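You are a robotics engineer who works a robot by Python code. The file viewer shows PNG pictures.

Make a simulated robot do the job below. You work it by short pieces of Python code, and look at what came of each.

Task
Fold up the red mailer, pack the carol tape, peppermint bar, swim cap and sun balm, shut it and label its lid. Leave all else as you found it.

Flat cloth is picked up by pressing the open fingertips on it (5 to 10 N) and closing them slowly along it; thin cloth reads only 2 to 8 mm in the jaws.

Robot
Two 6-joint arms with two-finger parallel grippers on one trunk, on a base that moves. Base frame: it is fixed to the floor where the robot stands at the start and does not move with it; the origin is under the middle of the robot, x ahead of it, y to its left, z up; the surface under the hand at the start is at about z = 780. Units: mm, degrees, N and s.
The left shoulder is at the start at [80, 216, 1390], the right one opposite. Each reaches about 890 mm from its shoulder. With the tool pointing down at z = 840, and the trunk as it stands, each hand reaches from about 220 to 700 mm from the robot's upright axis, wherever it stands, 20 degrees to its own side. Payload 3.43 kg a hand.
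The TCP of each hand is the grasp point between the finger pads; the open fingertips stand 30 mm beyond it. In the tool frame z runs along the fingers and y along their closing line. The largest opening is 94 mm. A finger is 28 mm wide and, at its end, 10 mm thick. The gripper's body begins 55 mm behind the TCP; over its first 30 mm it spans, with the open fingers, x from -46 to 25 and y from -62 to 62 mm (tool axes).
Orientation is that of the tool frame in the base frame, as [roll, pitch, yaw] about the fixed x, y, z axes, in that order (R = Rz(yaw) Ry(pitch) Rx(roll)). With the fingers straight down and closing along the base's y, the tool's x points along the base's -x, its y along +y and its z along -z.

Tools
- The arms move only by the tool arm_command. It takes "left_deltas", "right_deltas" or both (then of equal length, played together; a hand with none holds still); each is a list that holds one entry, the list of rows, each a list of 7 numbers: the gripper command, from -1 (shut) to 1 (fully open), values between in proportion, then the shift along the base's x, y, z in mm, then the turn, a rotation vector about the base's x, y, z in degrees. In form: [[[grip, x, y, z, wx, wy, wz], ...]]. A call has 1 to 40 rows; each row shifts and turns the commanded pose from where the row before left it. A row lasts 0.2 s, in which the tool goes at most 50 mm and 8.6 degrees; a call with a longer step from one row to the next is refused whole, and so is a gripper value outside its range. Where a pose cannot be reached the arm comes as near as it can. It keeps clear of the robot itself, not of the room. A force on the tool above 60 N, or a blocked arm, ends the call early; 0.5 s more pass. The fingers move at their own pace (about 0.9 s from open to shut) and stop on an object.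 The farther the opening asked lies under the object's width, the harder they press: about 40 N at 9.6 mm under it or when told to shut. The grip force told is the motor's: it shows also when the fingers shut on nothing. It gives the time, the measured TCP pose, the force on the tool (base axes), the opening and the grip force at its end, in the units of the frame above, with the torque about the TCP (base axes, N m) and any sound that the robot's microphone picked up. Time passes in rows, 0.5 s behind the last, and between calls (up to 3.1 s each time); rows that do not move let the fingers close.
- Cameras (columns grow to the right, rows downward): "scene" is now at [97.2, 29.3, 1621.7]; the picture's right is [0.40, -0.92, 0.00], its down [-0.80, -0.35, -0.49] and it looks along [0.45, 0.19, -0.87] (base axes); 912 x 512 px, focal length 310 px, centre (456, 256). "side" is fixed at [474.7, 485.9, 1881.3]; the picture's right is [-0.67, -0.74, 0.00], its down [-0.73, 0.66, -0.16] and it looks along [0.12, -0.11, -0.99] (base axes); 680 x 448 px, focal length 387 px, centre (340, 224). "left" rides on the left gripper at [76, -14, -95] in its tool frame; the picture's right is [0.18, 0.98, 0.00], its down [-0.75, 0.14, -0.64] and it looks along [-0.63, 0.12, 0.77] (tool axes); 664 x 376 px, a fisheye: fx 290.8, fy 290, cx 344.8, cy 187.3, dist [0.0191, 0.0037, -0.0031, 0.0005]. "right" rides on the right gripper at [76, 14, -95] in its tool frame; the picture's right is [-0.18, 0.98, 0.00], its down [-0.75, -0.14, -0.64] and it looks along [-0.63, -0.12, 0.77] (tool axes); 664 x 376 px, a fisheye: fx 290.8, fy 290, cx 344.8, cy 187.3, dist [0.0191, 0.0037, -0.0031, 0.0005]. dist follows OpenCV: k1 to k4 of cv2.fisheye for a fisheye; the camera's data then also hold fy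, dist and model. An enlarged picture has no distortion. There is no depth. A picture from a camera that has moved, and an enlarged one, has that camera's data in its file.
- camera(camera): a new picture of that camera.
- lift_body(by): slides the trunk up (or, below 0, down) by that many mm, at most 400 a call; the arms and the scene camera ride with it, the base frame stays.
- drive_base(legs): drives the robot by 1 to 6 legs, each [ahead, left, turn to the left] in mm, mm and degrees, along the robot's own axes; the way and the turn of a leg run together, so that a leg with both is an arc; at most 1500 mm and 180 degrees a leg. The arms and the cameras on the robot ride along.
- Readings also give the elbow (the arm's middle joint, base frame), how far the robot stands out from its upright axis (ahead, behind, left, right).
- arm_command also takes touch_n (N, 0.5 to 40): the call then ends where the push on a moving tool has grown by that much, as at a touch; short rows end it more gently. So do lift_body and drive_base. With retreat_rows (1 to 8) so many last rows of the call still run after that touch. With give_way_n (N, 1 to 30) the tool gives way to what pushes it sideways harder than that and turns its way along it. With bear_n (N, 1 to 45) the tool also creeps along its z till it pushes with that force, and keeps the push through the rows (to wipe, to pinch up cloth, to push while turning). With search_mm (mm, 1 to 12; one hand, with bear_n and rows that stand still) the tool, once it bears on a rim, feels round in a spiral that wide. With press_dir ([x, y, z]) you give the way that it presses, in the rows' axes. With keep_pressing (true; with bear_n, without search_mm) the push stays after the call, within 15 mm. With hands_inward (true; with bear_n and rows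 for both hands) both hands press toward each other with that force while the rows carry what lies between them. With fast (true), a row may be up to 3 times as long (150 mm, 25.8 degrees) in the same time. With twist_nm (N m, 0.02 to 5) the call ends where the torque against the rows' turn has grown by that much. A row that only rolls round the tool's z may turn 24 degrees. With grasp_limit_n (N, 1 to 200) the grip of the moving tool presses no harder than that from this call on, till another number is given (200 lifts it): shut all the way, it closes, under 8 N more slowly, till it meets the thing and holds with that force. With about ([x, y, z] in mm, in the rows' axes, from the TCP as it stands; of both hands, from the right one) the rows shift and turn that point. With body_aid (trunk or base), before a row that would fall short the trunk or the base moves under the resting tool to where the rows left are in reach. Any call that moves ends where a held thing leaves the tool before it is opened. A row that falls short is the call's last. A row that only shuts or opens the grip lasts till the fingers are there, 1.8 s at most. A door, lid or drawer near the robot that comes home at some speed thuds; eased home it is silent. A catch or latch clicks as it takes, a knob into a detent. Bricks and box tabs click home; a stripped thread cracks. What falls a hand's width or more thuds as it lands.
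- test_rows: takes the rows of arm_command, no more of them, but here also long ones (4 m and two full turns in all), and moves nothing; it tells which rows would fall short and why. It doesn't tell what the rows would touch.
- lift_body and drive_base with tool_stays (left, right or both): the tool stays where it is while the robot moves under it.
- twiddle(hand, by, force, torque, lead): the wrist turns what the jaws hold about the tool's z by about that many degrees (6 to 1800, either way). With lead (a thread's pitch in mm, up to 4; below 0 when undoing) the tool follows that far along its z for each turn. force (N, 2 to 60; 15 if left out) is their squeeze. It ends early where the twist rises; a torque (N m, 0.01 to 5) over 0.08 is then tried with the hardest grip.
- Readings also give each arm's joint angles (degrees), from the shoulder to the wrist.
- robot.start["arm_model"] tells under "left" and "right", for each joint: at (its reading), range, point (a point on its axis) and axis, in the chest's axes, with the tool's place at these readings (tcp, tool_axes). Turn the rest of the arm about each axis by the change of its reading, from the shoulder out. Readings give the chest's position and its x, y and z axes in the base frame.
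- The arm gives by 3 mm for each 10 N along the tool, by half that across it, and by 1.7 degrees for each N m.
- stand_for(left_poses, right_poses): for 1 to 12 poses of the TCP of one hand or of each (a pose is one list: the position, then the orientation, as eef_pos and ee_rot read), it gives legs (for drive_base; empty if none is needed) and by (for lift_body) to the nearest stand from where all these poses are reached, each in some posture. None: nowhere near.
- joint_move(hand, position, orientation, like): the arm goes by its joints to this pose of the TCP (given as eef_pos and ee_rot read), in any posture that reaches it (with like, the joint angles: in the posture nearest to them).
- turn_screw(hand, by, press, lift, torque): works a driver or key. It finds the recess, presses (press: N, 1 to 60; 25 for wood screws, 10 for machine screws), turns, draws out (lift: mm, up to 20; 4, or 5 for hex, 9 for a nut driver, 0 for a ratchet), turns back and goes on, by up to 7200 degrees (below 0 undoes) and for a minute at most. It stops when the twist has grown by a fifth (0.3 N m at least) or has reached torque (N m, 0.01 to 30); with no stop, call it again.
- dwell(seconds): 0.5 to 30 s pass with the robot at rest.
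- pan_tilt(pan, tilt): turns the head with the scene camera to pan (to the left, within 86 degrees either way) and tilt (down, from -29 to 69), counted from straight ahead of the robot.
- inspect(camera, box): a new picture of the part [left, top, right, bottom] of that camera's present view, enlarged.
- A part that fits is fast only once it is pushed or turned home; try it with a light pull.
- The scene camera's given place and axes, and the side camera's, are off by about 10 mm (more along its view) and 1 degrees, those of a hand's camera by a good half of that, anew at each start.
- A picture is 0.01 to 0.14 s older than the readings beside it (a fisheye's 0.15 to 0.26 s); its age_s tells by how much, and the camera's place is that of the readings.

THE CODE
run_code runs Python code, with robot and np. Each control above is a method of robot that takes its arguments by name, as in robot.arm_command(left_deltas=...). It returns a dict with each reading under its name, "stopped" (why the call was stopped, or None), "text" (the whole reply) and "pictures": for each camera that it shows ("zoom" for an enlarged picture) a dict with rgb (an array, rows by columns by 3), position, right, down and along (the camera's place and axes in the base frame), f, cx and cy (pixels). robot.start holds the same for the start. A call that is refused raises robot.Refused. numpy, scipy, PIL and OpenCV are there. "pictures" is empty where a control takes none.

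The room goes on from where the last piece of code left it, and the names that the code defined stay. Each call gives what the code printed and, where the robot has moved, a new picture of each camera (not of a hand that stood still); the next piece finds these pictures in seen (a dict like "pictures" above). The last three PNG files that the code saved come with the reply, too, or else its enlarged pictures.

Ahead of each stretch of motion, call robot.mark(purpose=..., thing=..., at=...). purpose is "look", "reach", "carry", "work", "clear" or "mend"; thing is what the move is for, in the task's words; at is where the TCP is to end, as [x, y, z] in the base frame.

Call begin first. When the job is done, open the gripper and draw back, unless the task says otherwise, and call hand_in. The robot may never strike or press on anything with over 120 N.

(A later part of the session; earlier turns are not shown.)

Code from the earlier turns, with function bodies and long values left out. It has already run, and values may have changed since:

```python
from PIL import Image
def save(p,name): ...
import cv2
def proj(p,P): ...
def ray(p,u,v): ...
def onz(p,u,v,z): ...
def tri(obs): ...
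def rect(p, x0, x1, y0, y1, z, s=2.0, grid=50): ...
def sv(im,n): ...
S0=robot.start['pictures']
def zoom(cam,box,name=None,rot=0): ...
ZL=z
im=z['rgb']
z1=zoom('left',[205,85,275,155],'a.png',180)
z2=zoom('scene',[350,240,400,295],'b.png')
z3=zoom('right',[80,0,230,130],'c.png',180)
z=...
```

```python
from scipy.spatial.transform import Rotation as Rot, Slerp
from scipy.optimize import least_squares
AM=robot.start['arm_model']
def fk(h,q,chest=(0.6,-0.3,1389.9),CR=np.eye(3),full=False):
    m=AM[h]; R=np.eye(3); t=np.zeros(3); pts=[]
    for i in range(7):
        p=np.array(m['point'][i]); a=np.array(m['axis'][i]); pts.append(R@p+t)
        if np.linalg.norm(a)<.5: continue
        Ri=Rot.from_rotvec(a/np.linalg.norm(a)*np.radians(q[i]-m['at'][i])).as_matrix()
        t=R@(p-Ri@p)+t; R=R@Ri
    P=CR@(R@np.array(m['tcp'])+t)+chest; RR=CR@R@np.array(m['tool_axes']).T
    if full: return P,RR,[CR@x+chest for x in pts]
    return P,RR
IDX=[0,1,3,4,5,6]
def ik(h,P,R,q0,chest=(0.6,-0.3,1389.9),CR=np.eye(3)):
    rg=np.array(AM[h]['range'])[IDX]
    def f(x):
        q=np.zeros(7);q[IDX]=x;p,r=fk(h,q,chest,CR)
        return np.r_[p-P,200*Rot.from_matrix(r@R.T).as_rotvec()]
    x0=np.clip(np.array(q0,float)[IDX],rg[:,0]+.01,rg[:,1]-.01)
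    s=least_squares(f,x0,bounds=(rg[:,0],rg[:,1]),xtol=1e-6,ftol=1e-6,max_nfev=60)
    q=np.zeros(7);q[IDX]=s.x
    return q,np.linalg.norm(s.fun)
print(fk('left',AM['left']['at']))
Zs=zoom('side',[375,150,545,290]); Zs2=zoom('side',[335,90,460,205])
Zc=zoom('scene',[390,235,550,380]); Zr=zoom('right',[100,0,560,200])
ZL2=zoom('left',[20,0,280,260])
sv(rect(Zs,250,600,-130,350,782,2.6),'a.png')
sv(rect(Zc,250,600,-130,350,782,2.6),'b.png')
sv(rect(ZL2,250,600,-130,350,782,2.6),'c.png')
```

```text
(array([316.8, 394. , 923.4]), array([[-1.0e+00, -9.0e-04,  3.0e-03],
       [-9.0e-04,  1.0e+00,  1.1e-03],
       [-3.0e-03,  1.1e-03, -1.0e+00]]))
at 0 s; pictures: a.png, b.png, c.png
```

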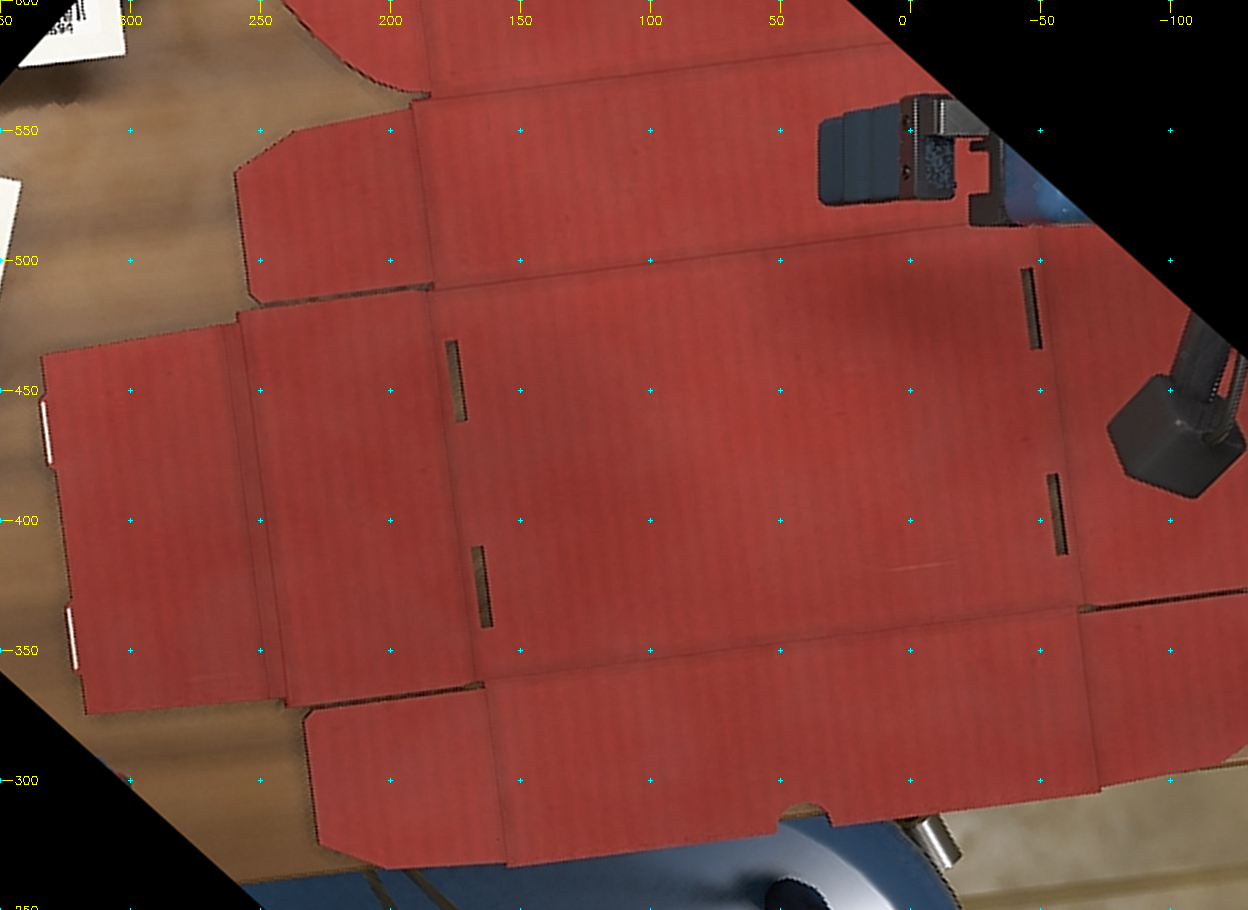

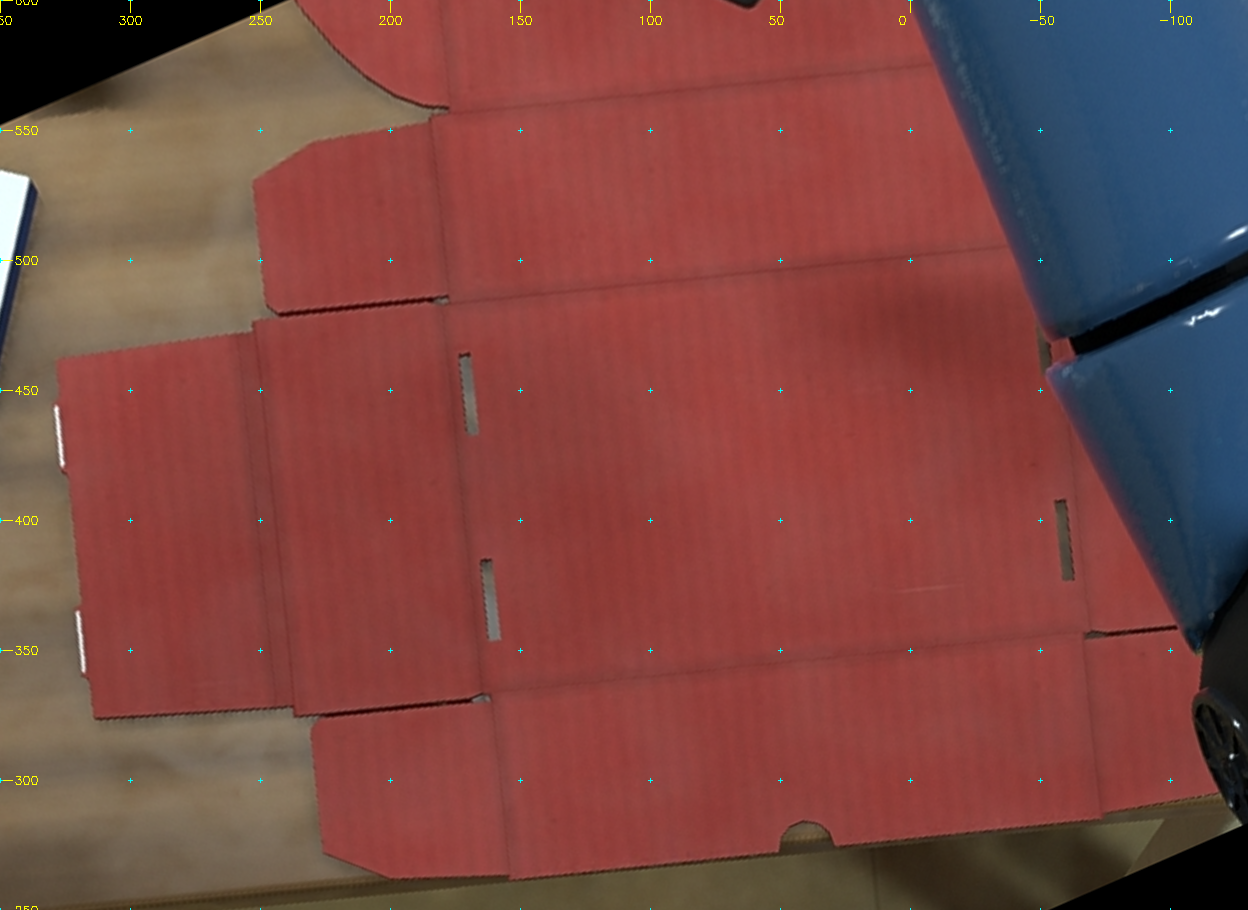

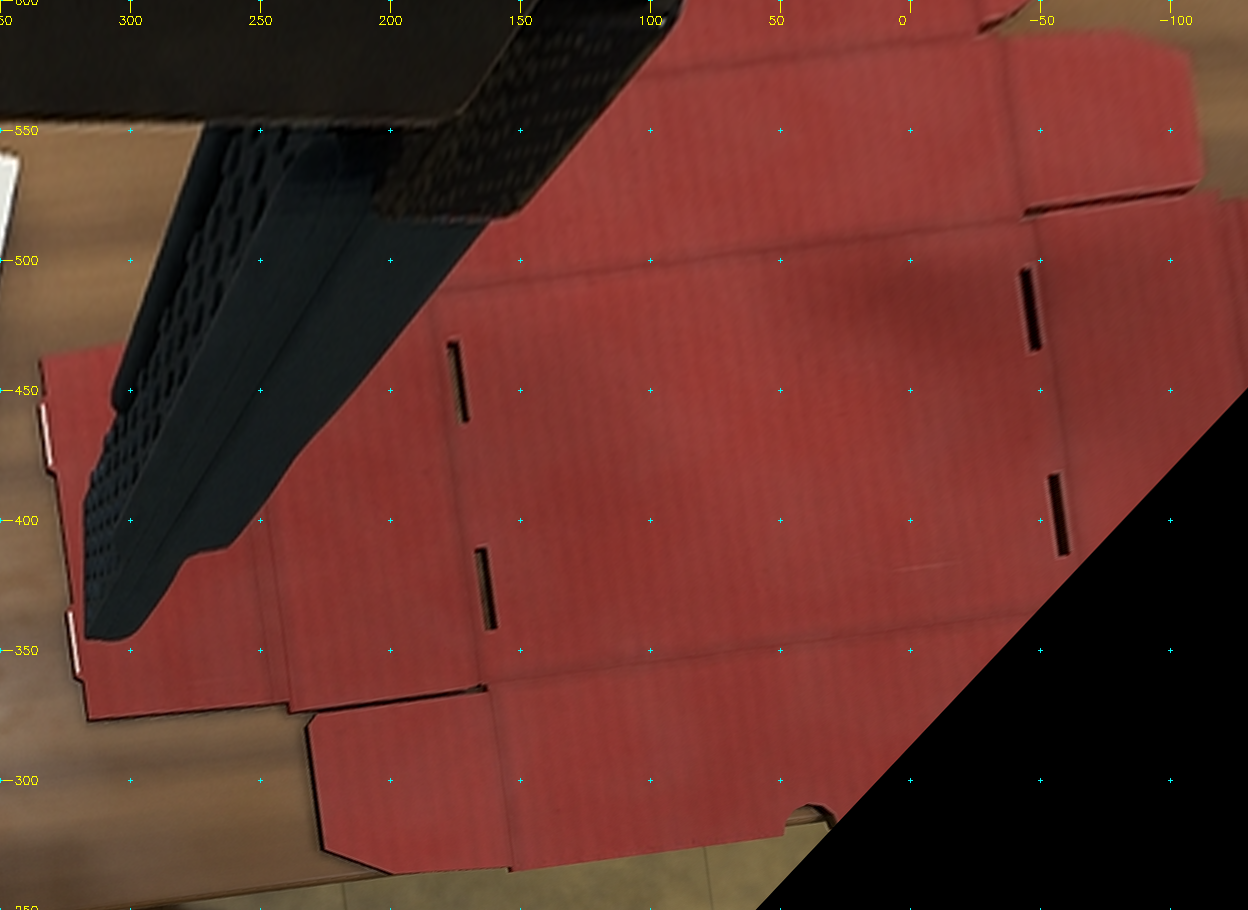

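```python
class Frame:
    def __init__(s,x,y,yaw,z=780.): s.set(x,y,yaw,z)
    def set(s,x,y,yaw,z=None):
        s.o=np.array([x,y,s.o[2] if z is None else z],float); s.yaw=yaw; s.R=Rot.from_euler('z',yaw,degrees=True).as_matrix()
    def w(s,p): return np.asarray(p,float)@s.R.T+s.o
    def b(s,P): return (np.asarray(P,float)-s.o)@s.R
B=Frame(428.0,59.2,7.17,780.)
def rectb(p,u0,u1,v0,v1,z,s=2.0,grid=50,F=None):
    F=F or B
    W=int((v1-v0)*s);H=int((u1-u0)*s)
    uu,vv=np.meshgrid(np.arange(W),np.arange(H))
    P=F.w(np.stack([u1-vv/s,v1-uu/s,np.full(uu.shape,z,float)],-1))
    q=proj(p,P).astype(np.float32)
    im=cv2.remap(p['rgb'],q[...,0],q[...,1],cv2.INTER_CUBIC).copy()
    if grid:
        for x in range(int(np.ceil(u0/grid))*grid,int(u1)+1,grid):
            v=int(round((u1-x)*s)); cv2.line(im,(0,v),(12,v),(255,255,0),1); cv2.putText(im,str(x),(14,v+4),cv2.FONT_HERSHEY_SIMPLEX,0.4,(255,255,0),1)
            for y in range(int(np.ceil(v0/grid))*grid,int(v1)+1,grid):
                u=int(round((v1-y)*s)); cv2.drawMarker(im,(u,v),(0,255,255),cv2.MARKER_CROSS,5,1)
        for y in range(int(np.ceil(v0/grid))*grid,int(v1)+1,grid):
            u=int(round((v1-y)*s)); cv2.line(im,(u,0),(u,12),(255,255,0),1); cv2.putText(im,str(y),(u-12,24),cv2.FONT_HERSHEY_SIMPLEX,0.4,(255,255,0),1)
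    return im
a=rectb(Zs,-170,400,-300,300,2,2.0); b=rectb(Zs2,-170,400,-300,300,2,2.0)
m=(rectb(Zs,-170,400,-300,300,2,2.0,0).sum(-1)==0)
a[m]=b[m]; sv(a,'a.png')
Zw=zoom('side',[240,0,640,300])
sv(rectb(Zw,-250,600,-560,700,2,1.0,100),'b.png')
Zt=zoom('scene',[480,190,680,410],'c.png')
```

```text
at 0 s; pictures: a.png, b.png, c.png
```

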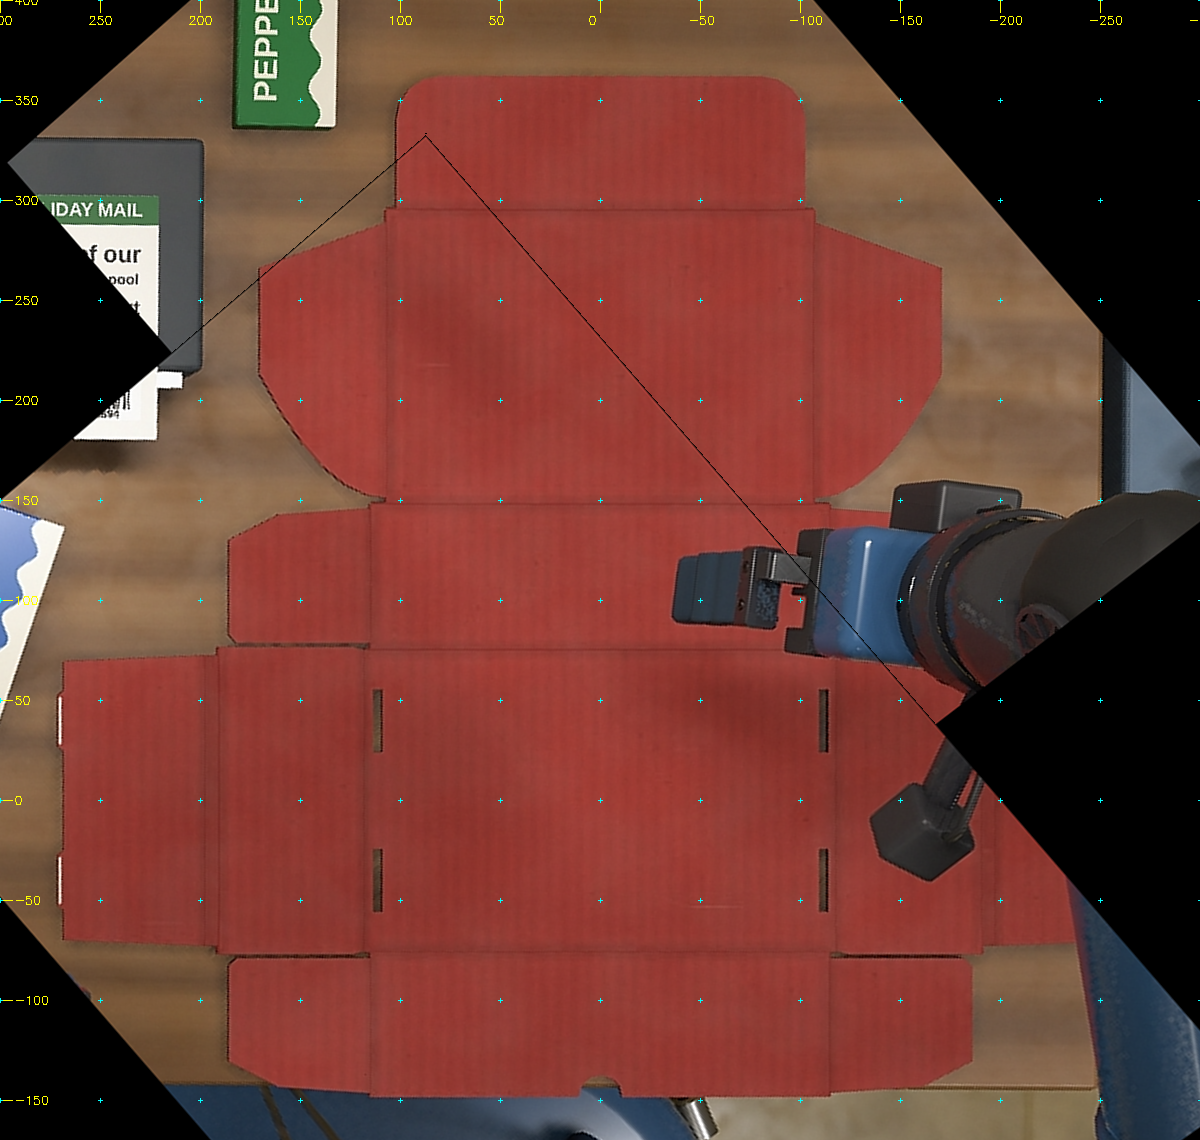

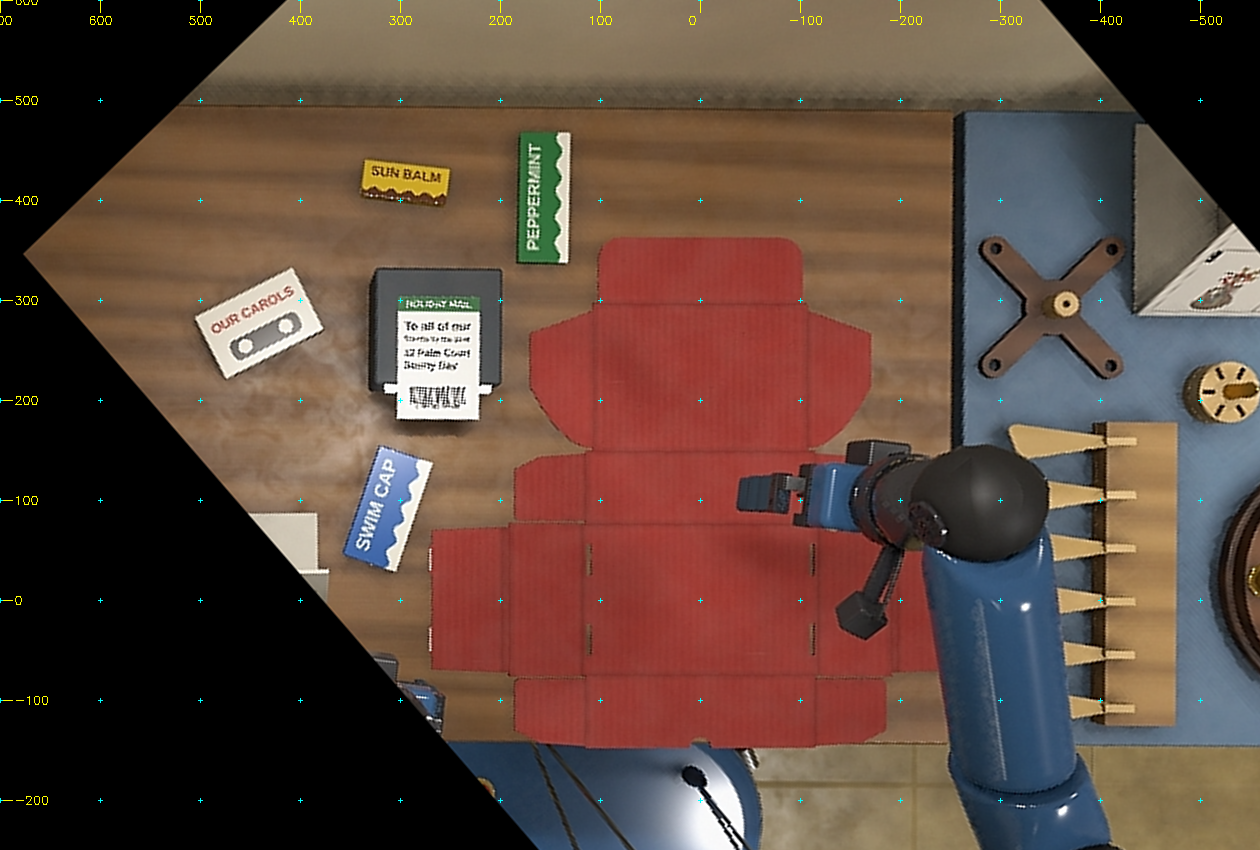

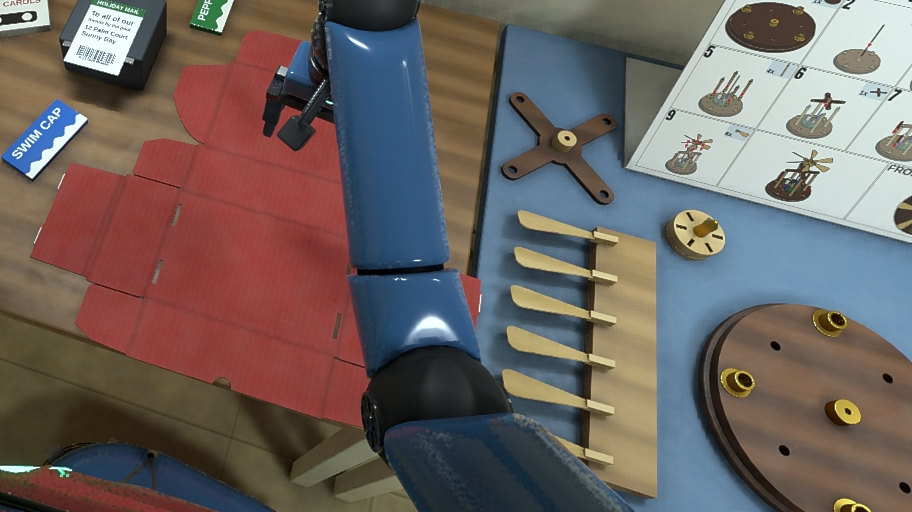

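```python
z=zoom('side',[420,130,680,448],'a.png')
def Rtool(lean=0,az=0,roll=0,F=None):
    """tool tip points down, leaning by 'lean' toward azimuth az (box frame, 0=+u, 90=+v); roll about vertical first"""
    F=F or B
    R0=np.diag([-1.,1,-1])
    Rr=Rot.from_euler('z',roll,degrees=True).as_matrix()
    d=np.array([np.cos(np.radians(az)),np.sin(np.radians(az)),0]); ax=np.cross([0,0,-1.],d)
    return F.R@Rot.from_rotvec(ax*np.radians(lean)).as_matrix()@Rr@R0
def eul(R): return Rot.from_matrix(R).as_euler('xyz',degrees=True)
def cur(r,h): return np.array(r[h+'_eef_pos'],float),Rot.from_euler('xyz',r[h+'_ee_rot'],degrees=True).as_matrix()
last=robot.start
np.set_printoptions(precision=1,suppress=True)
def chk(h,P,R,dx=0,dz=0,q0=None):
    ch=np.array(last['chest position'])+[dx,0,dz]; CR=np.array(last['chest axes']).T
    q,e=ik(h,P,R,last[h+'_joint angles'] if q0 is None else q0,ch,CR); pts=fk(h,q,ch,CR,True)[2]
    return q,round(e,1),pts[3],pts[5]
for dx,dz in ((0,0),(0,100),(100,0),(100,100),(100,-100)):
    print('stance',dx,dz)
    R=Rtool(40,0,0); print(' front',*chk('right',B.w([-146,-60,0])-R@[-14,0,30],R,dx,dz))
    R=Rtool(0,0,0); print(' front vert',*chk('right',B.w([-162,-60,0])-R@[0,0,30],R,dx,dz))
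    R=Rtool(0,0,0); print(' hold',*chk('left',B.w([0,40,2])-R@[0,0,30],R,dx,dz))
    R=Rtool(0,0,90); print(' flap',*chk('right',B.w([312,-117,0])-R@[0,0,30],R,dx,dz))
    R=Rtool(0,0,0); print(' side',*chk('right',B.w([-88,-220,0])-R@[0,0,30],R,dx,dz))
```

```text
stance 0 0
 front [-74.3 -25.2   0.  104.5 -40.  -67.2  79.2] 0.0 [  47.6 -332.4 1046.4] [130.1 -38.7 951. ]
 front vert [-45.2 -12.7   0.  107.    0.  -94.2  38. ] 0.0 [  49.5 -247.  1028.4] [ 274.7  -20.6 1015. ]
 hold [-18.7   0.8   0.   93.8  -0.  -94.6  25.9] 0.0 [ 120.4  201.7 1028.3] [ 423.    98.9 1017. ]
 flap [-16.4  53.7   0.   12.5  -0.  -51.8 -80.7] 85.6 [ 381.6 -127.2 1205.6] [ 646.   -49.3 1043.6]
 side [ -9.1 -10.2   0.  104.8   0.  -94.5   1.9] 0.0 [  52.7 -220.4 1026.9] [ 368.1 -170.1 1015. ]
stance 0 100
 front [-74.3 -18.2   0.   79.8 -46.8 -54.3  93. ] 0.0 [  59.2 -290.9 1134.2] [130.1 -38.7 951. ]
 front vert [-45.2  -9.6   0.   85.8   0.  -76.2  38. ] 0.0 [  63.5 -232.9 1126.6] [ 274.7  -20.6 1015. ]
 hold [-18.8   4.2   0.   71.5  -0.  -75.7  25.9] 0.0 [ 140.2  194.9 1131.3] [ 423.    98.9 1017. ]
 flap [-16.4  46.7   0.   12.5  -0.  -40.4 -80.7] 132.6 [ 357.7 -134.2 1268.6] [ 601.1  -62.5 1074.2]
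 side [ -9.1  -7.2   0.   83.5   0.  -76.3   1.9] 0.0 [  72.  -217.3 1125.9] [ 368.1 -170.1 1015. ]
stance 100 0
 front [-105.8  -25.2    0.   104.5  -39.5  -87.3  103.5] 0.0 [ 213.1 -332.3 1046.4] [130.1 -38.7 951. ]
 front vert [-64.2 -22.    0.  114.1   0.  -92.1  57.1] 0.0 [ 136.1 -307.5 1040.2] [ 274.7  -20.6 1015. ]
 hold [-25.6 -13.8   0.  108.2  -0.  -94.4  32.8] 0.0 [ 134.9  237.  1029.3] [ 423.    98.9 1017. ]
 flap [-19.1  51.7   0.   12.5   0.  -60.3 -78.1] 21.4 [ 470.9 -115.4 1194.7] [ 725.9  -27.1 1023.4]
 side [-13.8 -25.8   0.  116.6   0.  -90.8   6.6] 0.0 [  59.2 -245.7 1047.8] [ 368.1 -170.1 1015. ]
stance 100 100
 front [-105.8  -18.1    0.    79.8  -41.4  -73.8  115. ] 0.0 [ 201.4 -290.8 1134.2] [130.1 -38.7 951. ]
 front vert [-64.2 -18.4   0.   93.1   0.  -74.7  57.1] 0.0 [ 145.8 -287.5 1134.5] [ 274.7  -20.6 1015. ]
 hold [-25.6 -10.7   0.   87.2  -0.  -76.5  32.8] 0.0 [ 152.3  228.7 1127.1] [ 423.    98.9 1017. ]
 flap [-19.1  44.    0.   12.5  -0.  -45.7 -78. ] 69.1 [ 443.4 -124.9 1255.1] [ 674.2  -45.  1048.9]
 side [-13.8 -21.9   0.   95.5   0.  -73.6   6.6] 0.0 [  82.3 -240.  1140. ] [ 368.1 -170.1 1015. ]
stance 100 -100
 front [-105.8  -27.6    0.   124.1  -40.3 -100.5   92.4] 0.0 [ 217.1 -346.3  951.9] [130.1 -38.7 951. ]
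 front vert [ -64.2  -20.6    0.   131.2    0.  -110.6   57.1] 0.0 [ 139.8 -299.9  937.9] [ 274.7  -20.6 1015. ]
 hold [ -25.6  -11.8    0.   124.7   -0.  -112.9   32.8] 0.0 [146.1 231.7 927.8] [ 423.    98.9 1017. ]
 flap [-19.1  47.    0.   39.7   0.  -86.7 -78.1] 0.0 [ 454.6 -121.  1070. ] [ 752.2  -18.  1015. ]
 side [ -13.8  -24.9    0.   134.     0.  -109.2    6.6] 0.0 [  65.  -244.3  945.7] [ 368.1 -170.1 1015. ]
at 0 s; pictures: a.png
```

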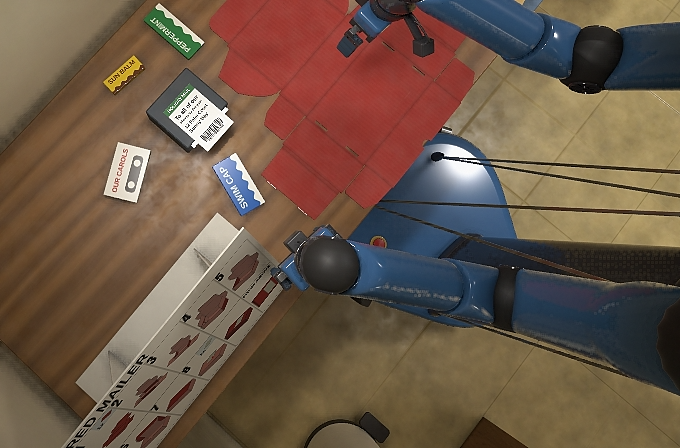

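```python
from scipy.interpolate import PchipInterpolator, CubicSpline
def gv(w): return float(np.clip(w/47.-1,-1,1))
GR={'left':94.,'right':94.}
def handboxes(h,w):
    b=[]
    for s in (1,-1):
        for (x,y0,y1,z0,z1) in ((14,0,10,8,30),(14,0,15,-40,8),(17,-4,20,-55,-38)):
            ys=sorted([s*(w/2+y0),s*(w/2+y1)]); b.append(([-x,ys[0],z0],[x,ys[1],z1]))
    b.append(([-28,-58,-120],[25,58,-55])); b.append(([-48,-25,-125],[-25,25,-68]))
    return [(np.array(a,float),np.array(c,float)) for a,c in b]
def handcaps(h):
    s=1 if h=='right' else -1
    return [([0,0,-125],[0,0,-200],38),([0,0,-205],[0,0,-206],47),([82,15*s,-103],[83,15*s,-104],24),([80,14*s,-108],[30,5*s,-155],10)]
def sdbox(p,a,c):
    q=np.maximum(a-p,p-c); return np.linalg.norm(np.maximum(q,0),axis=-1)+np.minimum(q.max(-1),0)
def sdcap(p,a,c,r):
    a=np.array(a,float);c=np.array(c,float);t=np.clip(((p-a)@(c-a))/((c-a)@(c-a)),0,1); return np.linalg.norm(p-a-t[...,None]*(c-a),axis=-1)-r
def handsd(h,P,R,w,pts,elbow=None,skipf=False):
    p=(pts-P)@R
    bx=handboxes(h,w); bx=bx[6:] if skipf else bx
    d=np.min([sdbox(p,a,c) for a,c in bx]+[sdcap(p,*c) for c in handcaps(h)],0)
    if elbow is not None: d=np.minimum(d,sdcap(pts,P-205*R[:,2],elbow,46))
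    return d
_sph=np.random.RandomState(0).randn(60,3); _sph/=np.linalg.norm(_sph,axis=1)[:,None]
def handpts(h,P,R,w,elbow=None):
    L=[]
    for a,c in handboxes(h,w):
        g=np.stack(np.meshgrid(*[np.linspace(a[i],c[i],max(2,int((c[i]-a[i])/18)+1)) for i in range(3)]),-1).reshape(-1,3); L.append(g)
    for a,c,r in handcaps(h):
        for t in ((0,) if np.linalg.norm(np.subtract(a,c))<5 else (0.3,.6,1)): L.append(np.array(a)+t*np.subtract(c,a)+r*_sph)
    X=np.vstack(L)@R.T+P
    if elbow is not None:
        W=P-205*R[:,2]; X=np.vstack([X]+[W+t*(elbow-W)+46*_sph for t in np.linspace(.15,1,7)])
    return X
def tcp(pt,R,off=(0,0,30),F=None): return (F or B).w(pt)-R@np.array(off,float)
def spline(h,wps,start=None):
    """wps: (P,R,w,nrows). returns poses per row (smooth, monotone per axis)"""
    P0,R0=cur(last,h) if start is None else start[:2]
    w0=GR[h] if start is None else start[2]
    t=np.cumsum([0]+[k[3] for k in wps]); Ps=np.array([P0]+[k[0] for k in wps]); ws=[w0]+[k[2] for k in wps]
    Rs=Rot.from_matrix([R0]+[k[1] for k in wps]); tt=np.arange(1,t[-1]+1)
    tp=np.r_[-1,t,t[-1]+1]
    PP=PchipInterpolator(tp,np.vstack([Ps[:1],Ps,Ps[-1:]]))(tt)
    RR=Slerp(t,Rs)(tt).as_matrix(); W=np.interp(tt,t,ws)
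    return [(PP[i],RR[i],W[i]) for i in range(len(tt))]
def torows(h,poses,start=None):
    P0,R0=cur(last,h) if start is None else start[:2]; rows=[]
    for P,R,w in poses:
        rows.append([gv(w)]+[float(x) for x in P-P0]+[float(x) for x in Rot.from_matrix(R@R0.T).as_rotvec(degrees=True)]); P0,R0=P,R
    return rows
def pad(a,n): return a+[a[-1]]*(n-len(a))
OBS={'card':([-125,368,0],[95,900,235]),'disp':([180,198,0],[335,332,70]),'blades':([-125,-480,0],[180,-296,40]),'star':([215,-425,0],[365,-275,40]),'card2':([270,-900,0],[490,-425,260]),'wall':([492,-900,-800],[600,900,1500]),'table':([-143,-900,-40],[492,900,0])}
T0=Frame(428.0,59.2,7.17,780.)
def check(Lp=None,Rp=None,extra=None,every=1,test=True):
    n=max(len(Lp or []),len(Rp or [])); H={}
    ch=np.array(last['chest position']); CR=np.array(last['chest axes']).T
    for h,ps in (('left',Lp),('right',Rp)):
        q=last[h+'_joint angles']; out=[]; emax=0
        if ps:
            for P,R,w in pad(ps,n):
                q,e=ik(h,P,R,q,ch,CR); emax=max(emax,e); out.append((P,R,w,fk(h,q,ch,CR,True)[2][3],q))
            Q=np.array([o[4] for o in out]); rows=np.array(torows(h,ps))
            print(h,'n',len(ps),'ikerr',round(emax,1),'qmin',Q.min(0),'qmax',Q.max(0),'dq',np.abs(np.diff(Q,axis=0)).max().round(1) if len(Q)>1 else 0,'step',np.linalg.norm(rows[:,1:4],axis=1).max().round(1),np.linalg.norm(rows[:,4:],axis=1).max().round(1))
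            res={}
            for i,o in enumerate(out):
                X=T0.b(handpts(h,*o[:4]))
                for k,(a,c) in OBS.items():
                    d=sdbox(X,np.array(a),np.array(c)).min()
                    if k not in res or d<res[k][0]: res[k]=(round(d),i)
                if extra is not None:
                    ex=extra(i) if callable(extra) else extra
                    for k,pts in ex.items():
                        d=handsd(h,o[0],o[1],o[2],pts,o[3]).min()
                        if k not in res or d<res[k][0]: res[k]=(round(d),i)
            print('  ',{k:v for k,v in res.items() if v[0]<40})
        else:
            P,R=cur(last,h); out=[(P,R,GR[h],np.array(last[h+'_elbow']),q)]*n
        H[h]=out
    d=[handsd('left',*H['left'][i][:3],handpts('right',*H['right'][i][:4]),H['left'][i][3]).min() for i in range(0,n,every)]
    print('   hands apart',round(min(d)),'at',int(np.argmin(d))*every)
    if test:
        kw={}
        if Lp: kw['left_deltas']=[torows('left',pad(Lp,n))]
        if Rp: kw['right_deltas']=[torows('right',pad(Rp,n))]
        print('   ',robot.test_rows(**kw)['text'][:600])
def show(r):
    for h in ('left','right'):
        P,R=cur(r,h); print(h,'tcp',P,'tip(box)',B.b(P+R@[0,0,30]),'rot',np.array(r[h+'_ee_rot']),'F(box)',np.array(r[h+'_ft_force'])@B.R,'w',r[h+'_grip_width'],'gf',r[h+'_grip_force'])
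    ex=[l for l in r['text'].split('\n') if not l.startswith(('left_','right_','t:','chest','trunk','stands','head','robot x'))]
    print('stopped:',r['stopped'],'| t',r['t'],'| chest',r['chest position'],'|',' '.join(ex)[:500])
def go(Lp=None,Rp=None,quiet=False,**kw):
    global last
    n=max(len(Lp or []),len(Rp or []))
    if Lp: kw['left_deltas']=[torows('left',pad(Lp,n))]
    if Rp: kw['right_deltas']=[torows('right',pad(Rp,n))]
    r=robot.arm_command(**kw); last=r
    if Lp: GR['left']=Lp[-1][2]
    if Rp: GR['right']=Rp[-1][2]
    if not quiet: show(r)
    return r
def mark(p,t,at): robot.mark(purpose=p,thing=t,at=[float(round(x,1)) for x in at])
# card corner
print(T0.b(tri([(S0['scene'],353,203),(S0['side'],374,293)])[0]))
RL=Rtool(0,0,0); RF=Rtool(35,0,0); C=(-14,0,30)
Lp=spline('left',[(tcp([-62,240,105],RL),RL,94,4),(tcp([5,75,60],RL),RL,94,6),(tcp([15,50,14],RL),RL,94,4)])
Rp=spline('right',[(tcp([-110,-85,90],Rtool(22,0,0),C),Rtool(22,0,0),10,8),(tcp([-160,-85,18],RF,C),RF,0,5)])
check(Lp,Rp)
```

```text
[ 39.7 376.8 267.7]
left n 14 ikerr 0.1 qmin [ -16.3  -12.     0.    94.2   -0.  -115.   -33.5] qmax [ 35.4   2.3   0.  125.4   0.  -96.6  23.5] dq 8.8 step 36.8 1.8
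   {'card': (-36, 0), 'table': (14, 13)}
right n 13 ikerr 0.0 qmin [ -70.4  -29.9    0.    86.8  -33.2 -110.9   28.5] qmax [-30.5  26.6   0.  125.5  -1.2 -69.2  71.5] dq 8.2 step 43.3 2.9
   {'table': (25, 13)}
   hands apart 103 at 8
    right hand would fall short: row 12, 13 (row 12: the arm would meet the robot's body; short by 18.0 mm and 3.0 degrees; no clear posture reaches the last pose from here; it does with the base 0.0 mm ahead and 100.0 to the left; it does with the tool turned by [-2.0, 15.0, 0.0] degrees about the base axes; with body_aid the robot looks for a place from which the rows are in reach)
at 0 s; pictures: scene, side
```

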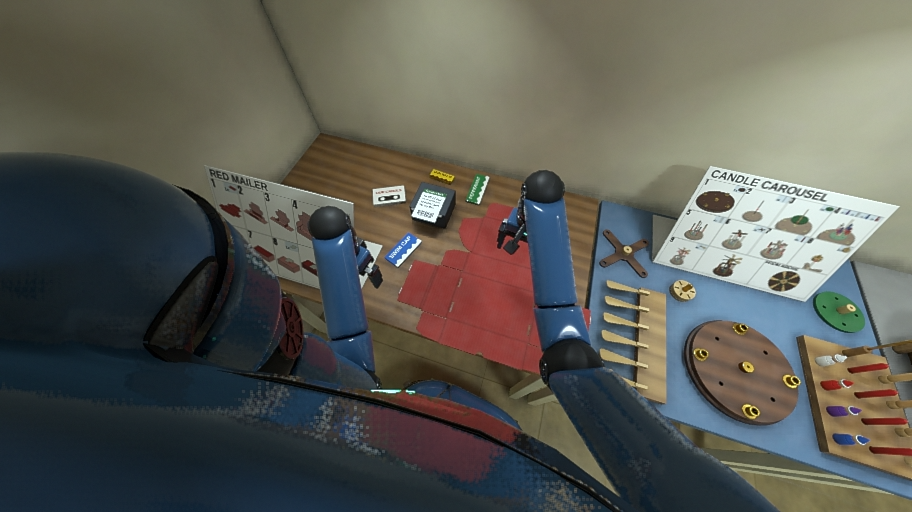

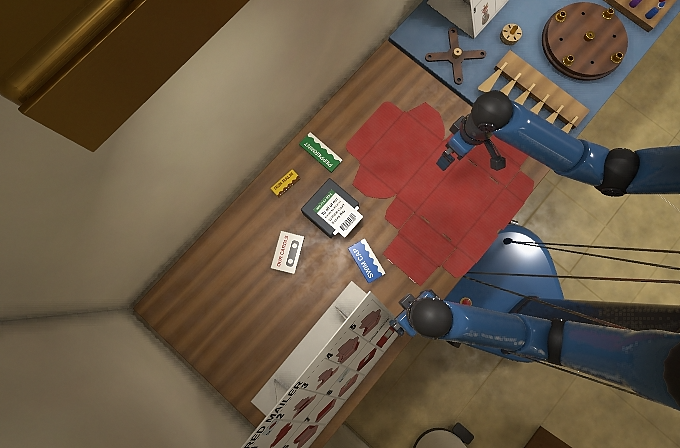

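```python
OBS['card']=([-20,372,0],[95,900,270]); OBS['cardlow']=([-120,372,0],[-20,900,60]); OBS['cardmid']=([-70,372,0],[-20,900,130])
def Rl(fw=0,side=0,yaw=0,F=None):
    """tip leans forward (+u) by fw, then about own x so that tip points left (+v) by side; yaw about vertical last"""
    F=F or B
    return F.R@Rot.from_euler('z',yaw,degrees=True).as_matrix()@Rot.from_euler('y',-fw,degrees=True).as_matrix()@Rot.from_euler('x',side,degrees=True).as_matrix()@np.diag([-1.,1,-1])
def tr(h,P,R,w=0):
    return robot.test_rows(**{h+'_deltas':[torows(h,[(P,R,w)])]})['text'][:260]
for fw,side,yaw in ((25,0,0),(30,0,0),(35,15,0),(35,0,20),(35,0,30),(40,25,0),(30,10,0)):
    R=Rl(fw,side,yaw); print(fw,side,yaw,tr('right',tcp([-160,-85,-6],R,C),R))
```

```text
25 0 0 every row is in reach
30 0 0 right hand would fall short: row 1 (row 1: the arm would meet the robot's body; short by 11.0 mm and 1.0 degrees; no clear posture reaches the last pose from here; it does with the base 0.0 mm ahead and 100.0 to the left; it does with the tool turned by [-2.0,
35 15 0 every row is in reach
35 0 20 every row is in reach
35 0 30 every row is in reach
40 25 0 every row is in reach
30 10 0 every row is in reach
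at 0 s; pictures: scene, side
```

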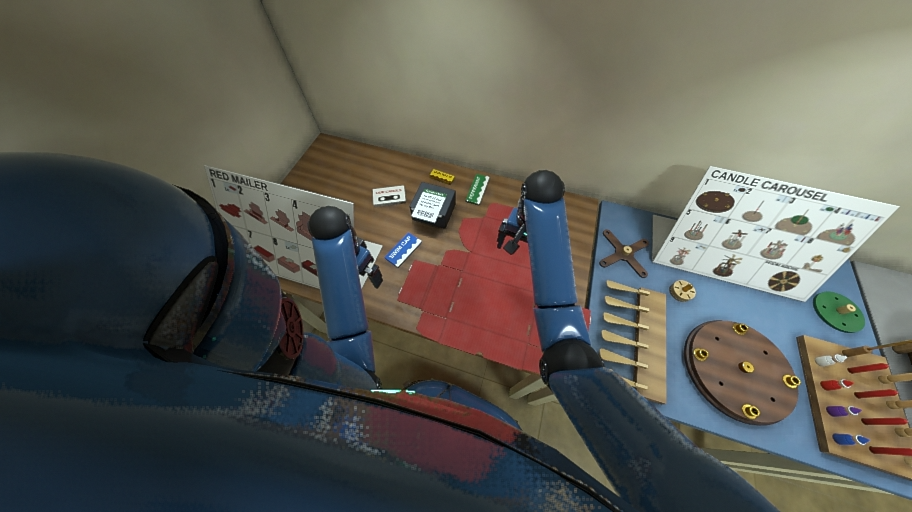

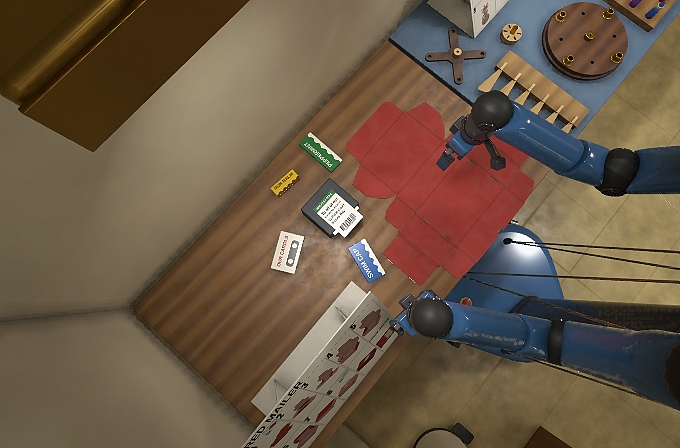

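```python
RF=Rl(38,15,0); Rm=Rl(22,10,0)
Lp=spline('left',[(tcp([-72,260,112],RL),RL,94,4),(tcp([0,85,65],RL),RL,94,6),(tcp([15,50,12],RL),RL,94,4)])
Rp=spline('right',[(tcp([-100,-85,95],Rm,C),Rm,10,8),(tcp([-156,-85,10],RF,C),RF,0,6)])
check(Lp,Rp)
mark('reach','red mailer',Rp[-1][0])
r=go(Lp,Rp)
print(r['text'])
```

```text
left n 14 ikerr 0.5 qmin [ -16.3  -12.8    0.    93.9   -0.  -115.   -34. ] qmax [ 35.9   2.3   0.  127.3   0.  -96.2  23.5] dq 7.4 step 39.0 1.8
   {'card': (13, 0), 'table': (12, 13), 'cardmid': (-17, 0)}
right n 14 ikerr 0.0 qmin [ -56.3  -36.6    0.    87.2  -25.6 -110.6   26.7] qmax [-30.   26.3   0.  127.5   0.  -40.5  58.4] dq 8.4 step 41.7 3.2
   {'table': (14, 13)}
   hands apart 121 at 9
    every row is in reach
left tcp [436.1 109.3 821.8] tip(box) [14.3 48.7 11.8] rot [ 179.9    0.1 -173.1] F(box) [0.  0.1 0.2] w 94.1 gf 0.1
right tcp [254.  -56.5 805.2] tip(box) [-169.1  -85.4    2.4] rot [ 165.3   38.3 -172.6] F(box) [ 0.1 -0.9  0.3] w 0.0 gf 28.1
stopped: None | t 3.3 | chest [0.3, -0.6, 1390.0] | left joints allow a turn about the tool's z of: [190.0, -140.0] right joints allow a turn about the tool's z of: [110.0, -230.0]
t: 3.3
left_eef_pos: [436.1, 109.3, 821.8]
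left_ee_rot: [179.9, 0.1, -173.1]
left_ft_force: [0.0, 0.1, 0.2]
left_wrist_torque: [0.05, 0.01, 0.0]
left_grip_width: 94.1
left_grip_force: 0.1
left_joint angles: [-16.6, 2.4, 0.0, 93.8, -0.1, -96.2, 23.4]
left_elbow: [130.7, 201.7, 1029.8]
right_eef_pos: [254.0, -56.5, 805.2]
right_ee_rot: [165.3, 38.3, -172.6]
right_ft_force: [0.2, -0.9, 0.3]
right_wrist_torque: [0.02, -0.01, 0.02]
right_grip_width: 0.0
right_grip_force: 28.1
right_joint angles: [-57.6, -36.8, 0.0, 111.8, -27.1, -41.0, 60.4]
right_elbow: [-21.1, -373.0, 1079.1]
left joints allow a turn about the tool's z of: [190.0, -140.0]
right joints allow a turn about the tool's z of: [110.0, -230.0]
trunk travel left (down, up): [-722.0, 118.0]
robot x, y, heading: [-1.6, -0.7, -0.2]
stands out: [484.0, 332.0, 304.0, 452.0]
chest position: [0.3, -0.6, 1390.0]
chest axes: [[1.0, 0.0, 0.0], [0.0, 1.0, 0.0001], [0.0, -0.0001, 1.0]]
head pan, tilt: [23.6, 60.9]
at 3 s; pictures: scene, right, left, side
```

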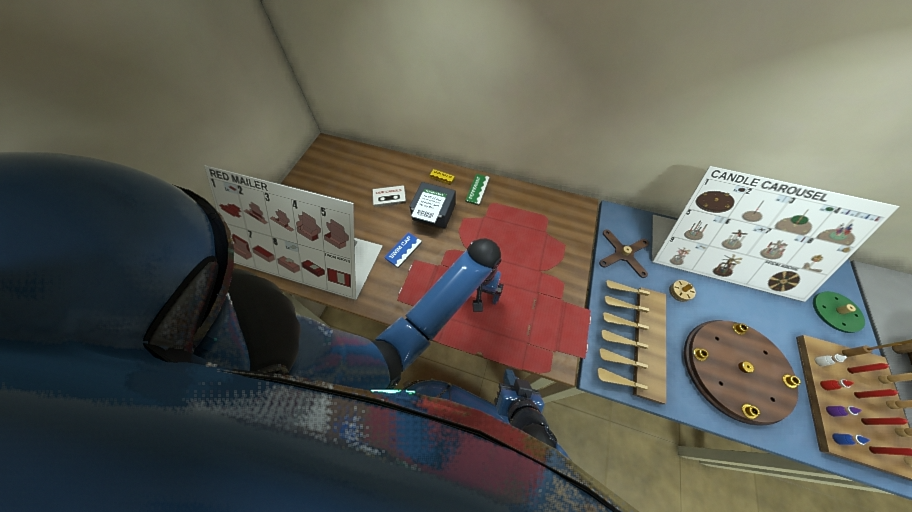

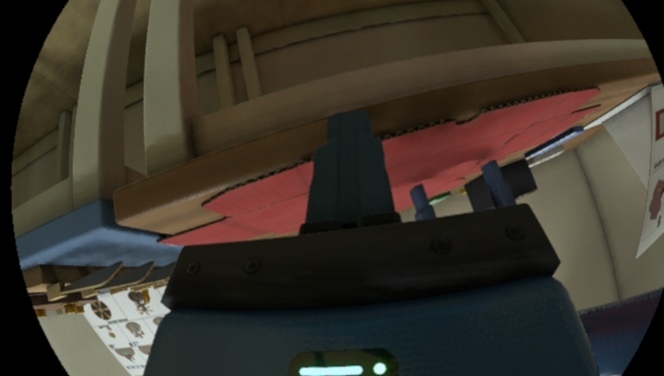

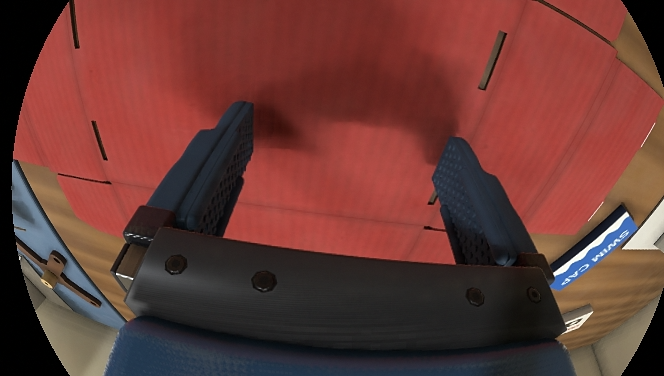

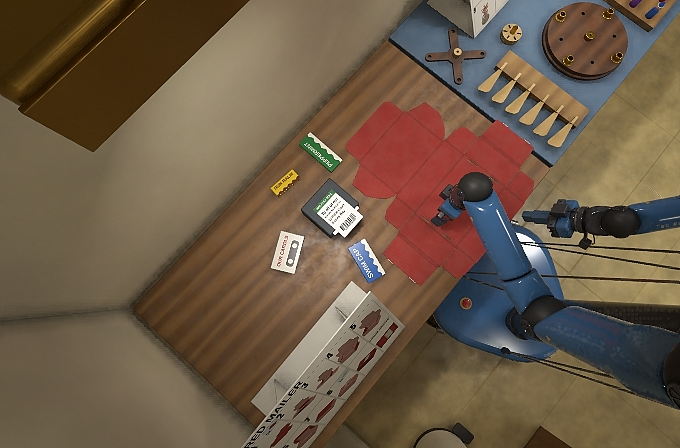

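```python
def overlay(p,pts,name=None,rot=0,col=(0,255,255),lines=None):
    im=p['rgb'].copy()
    for X in pts:
        q=proj(p,X); cv2.drawMarker(im,(int(round(q[0])),int(round(q[1]))),col,cv2.MARKER_CROSS,9,1)
    for a,b in (lines or []):
        X=np.linspace(a,b,12); X=X[(X-p['position'])@p['along']>5]
        if len(X)>1: cv2.polylines(im,[np.clip(np.round(proj(p,X)),-9000,9000).astype(np.int32)],False,(255,255,0),1,cv2.LINE_AA)
    if name: Image.fromarray(im).rotate(rot,expand=True).save(name)
    return im
def tipc(h,w=None):
    P,R=cur(last,h); w=last[h+'_grip_width'] if w is None else w
    return [P+R@[x,s*(w/2+y),30] for x in (14,-14) for s in (1,-1) for y in (0,10)]
ln=[(B.w([-148,-115,0]),B.w([-148,115,0])),(B.w([-148,-115,2.5]),B.w([-148,115,2.5]))]
z=zoom('side',[500,195,550,240]); overlay(z,tipc('right')+[B.w([-148,-115,2]),B.w([-148,-50,2])],'a.png')
z=zoom('right',[290,90,420,190]); overlay(z,tipc('right')+[B.w([-148,v,zz]) for v in (-115,-105,-60,-50) for zz in (0,2.5)],'b.png',180); print(z['f'],z['position'],B.b(z['position']))
z=zoom('left',[190,20,520,210]); overlay(z,tipc('left')+[B.w([u,v,2]) for u in (-55.5,-24.5,24.5,55.5) for v in (109.3,113.8)],'c.png',180)
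```

```text
1407.4 [137.6 -81.6 831.7] [-305.7 -103.5   51.7]
at 3 s; pictures: a.png, b.png, c.png
```

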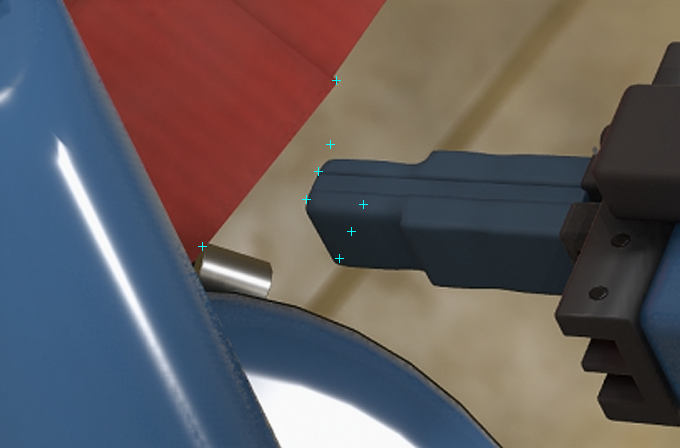

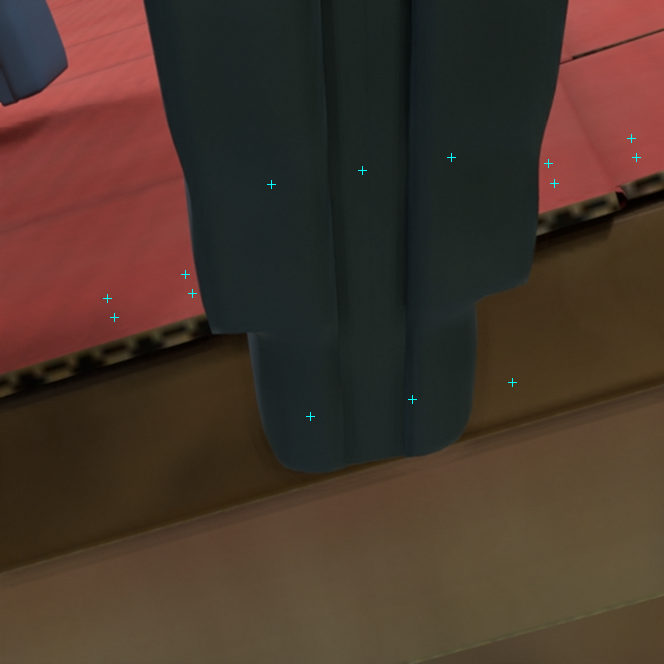

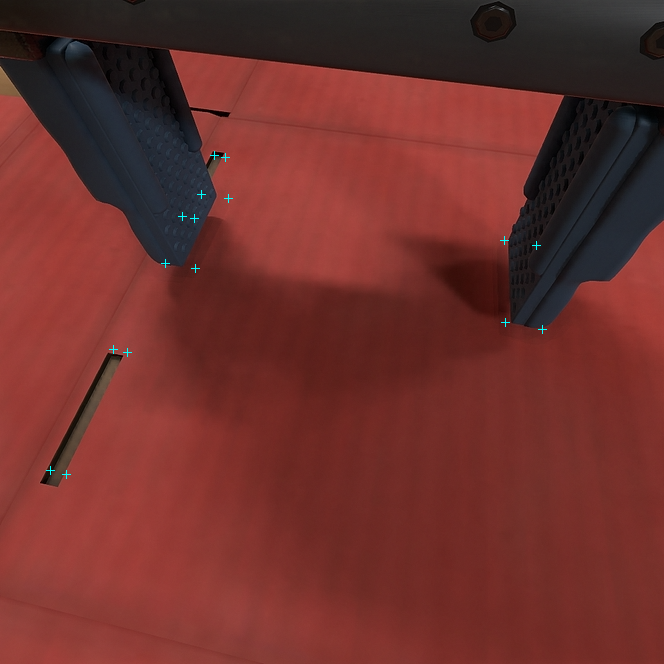

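```python
mark('work','red mailer',tcp([15,50,3],RL))
last=robot.arm_command(left_deltas=[[[1,0,0,-5,0,0,0],[1,0,0,0,0,0,0],[1,0,0,0,0,0,0],[1,0,0,0,0,0,0]]],bear_n=15,keep_pressing=True); show(last)
```

```text
left tcp [435.7 110.2 812.3] tip(box) [14.1 49.6  2.3] rot [ 180.     0.2 -173.1] F(box) [-4.3  3.2 17.4] w 94.1 gf 0.1
right tcp [254.6 -55.7 804.2] tip(box) [-168.4  -84.7    1.4] rot [ 165.3   38.3 -172.6] F(box) [0.3 0.3 0. ] w 0.0 gf 28.5
stopped: None | t 4.3 | chest [-1.5, -0.7, 1389.9] | left joints allow a turn about the tool's z of: [190.0, -140.0]
at 4 s; pictures: scene, left, side
```

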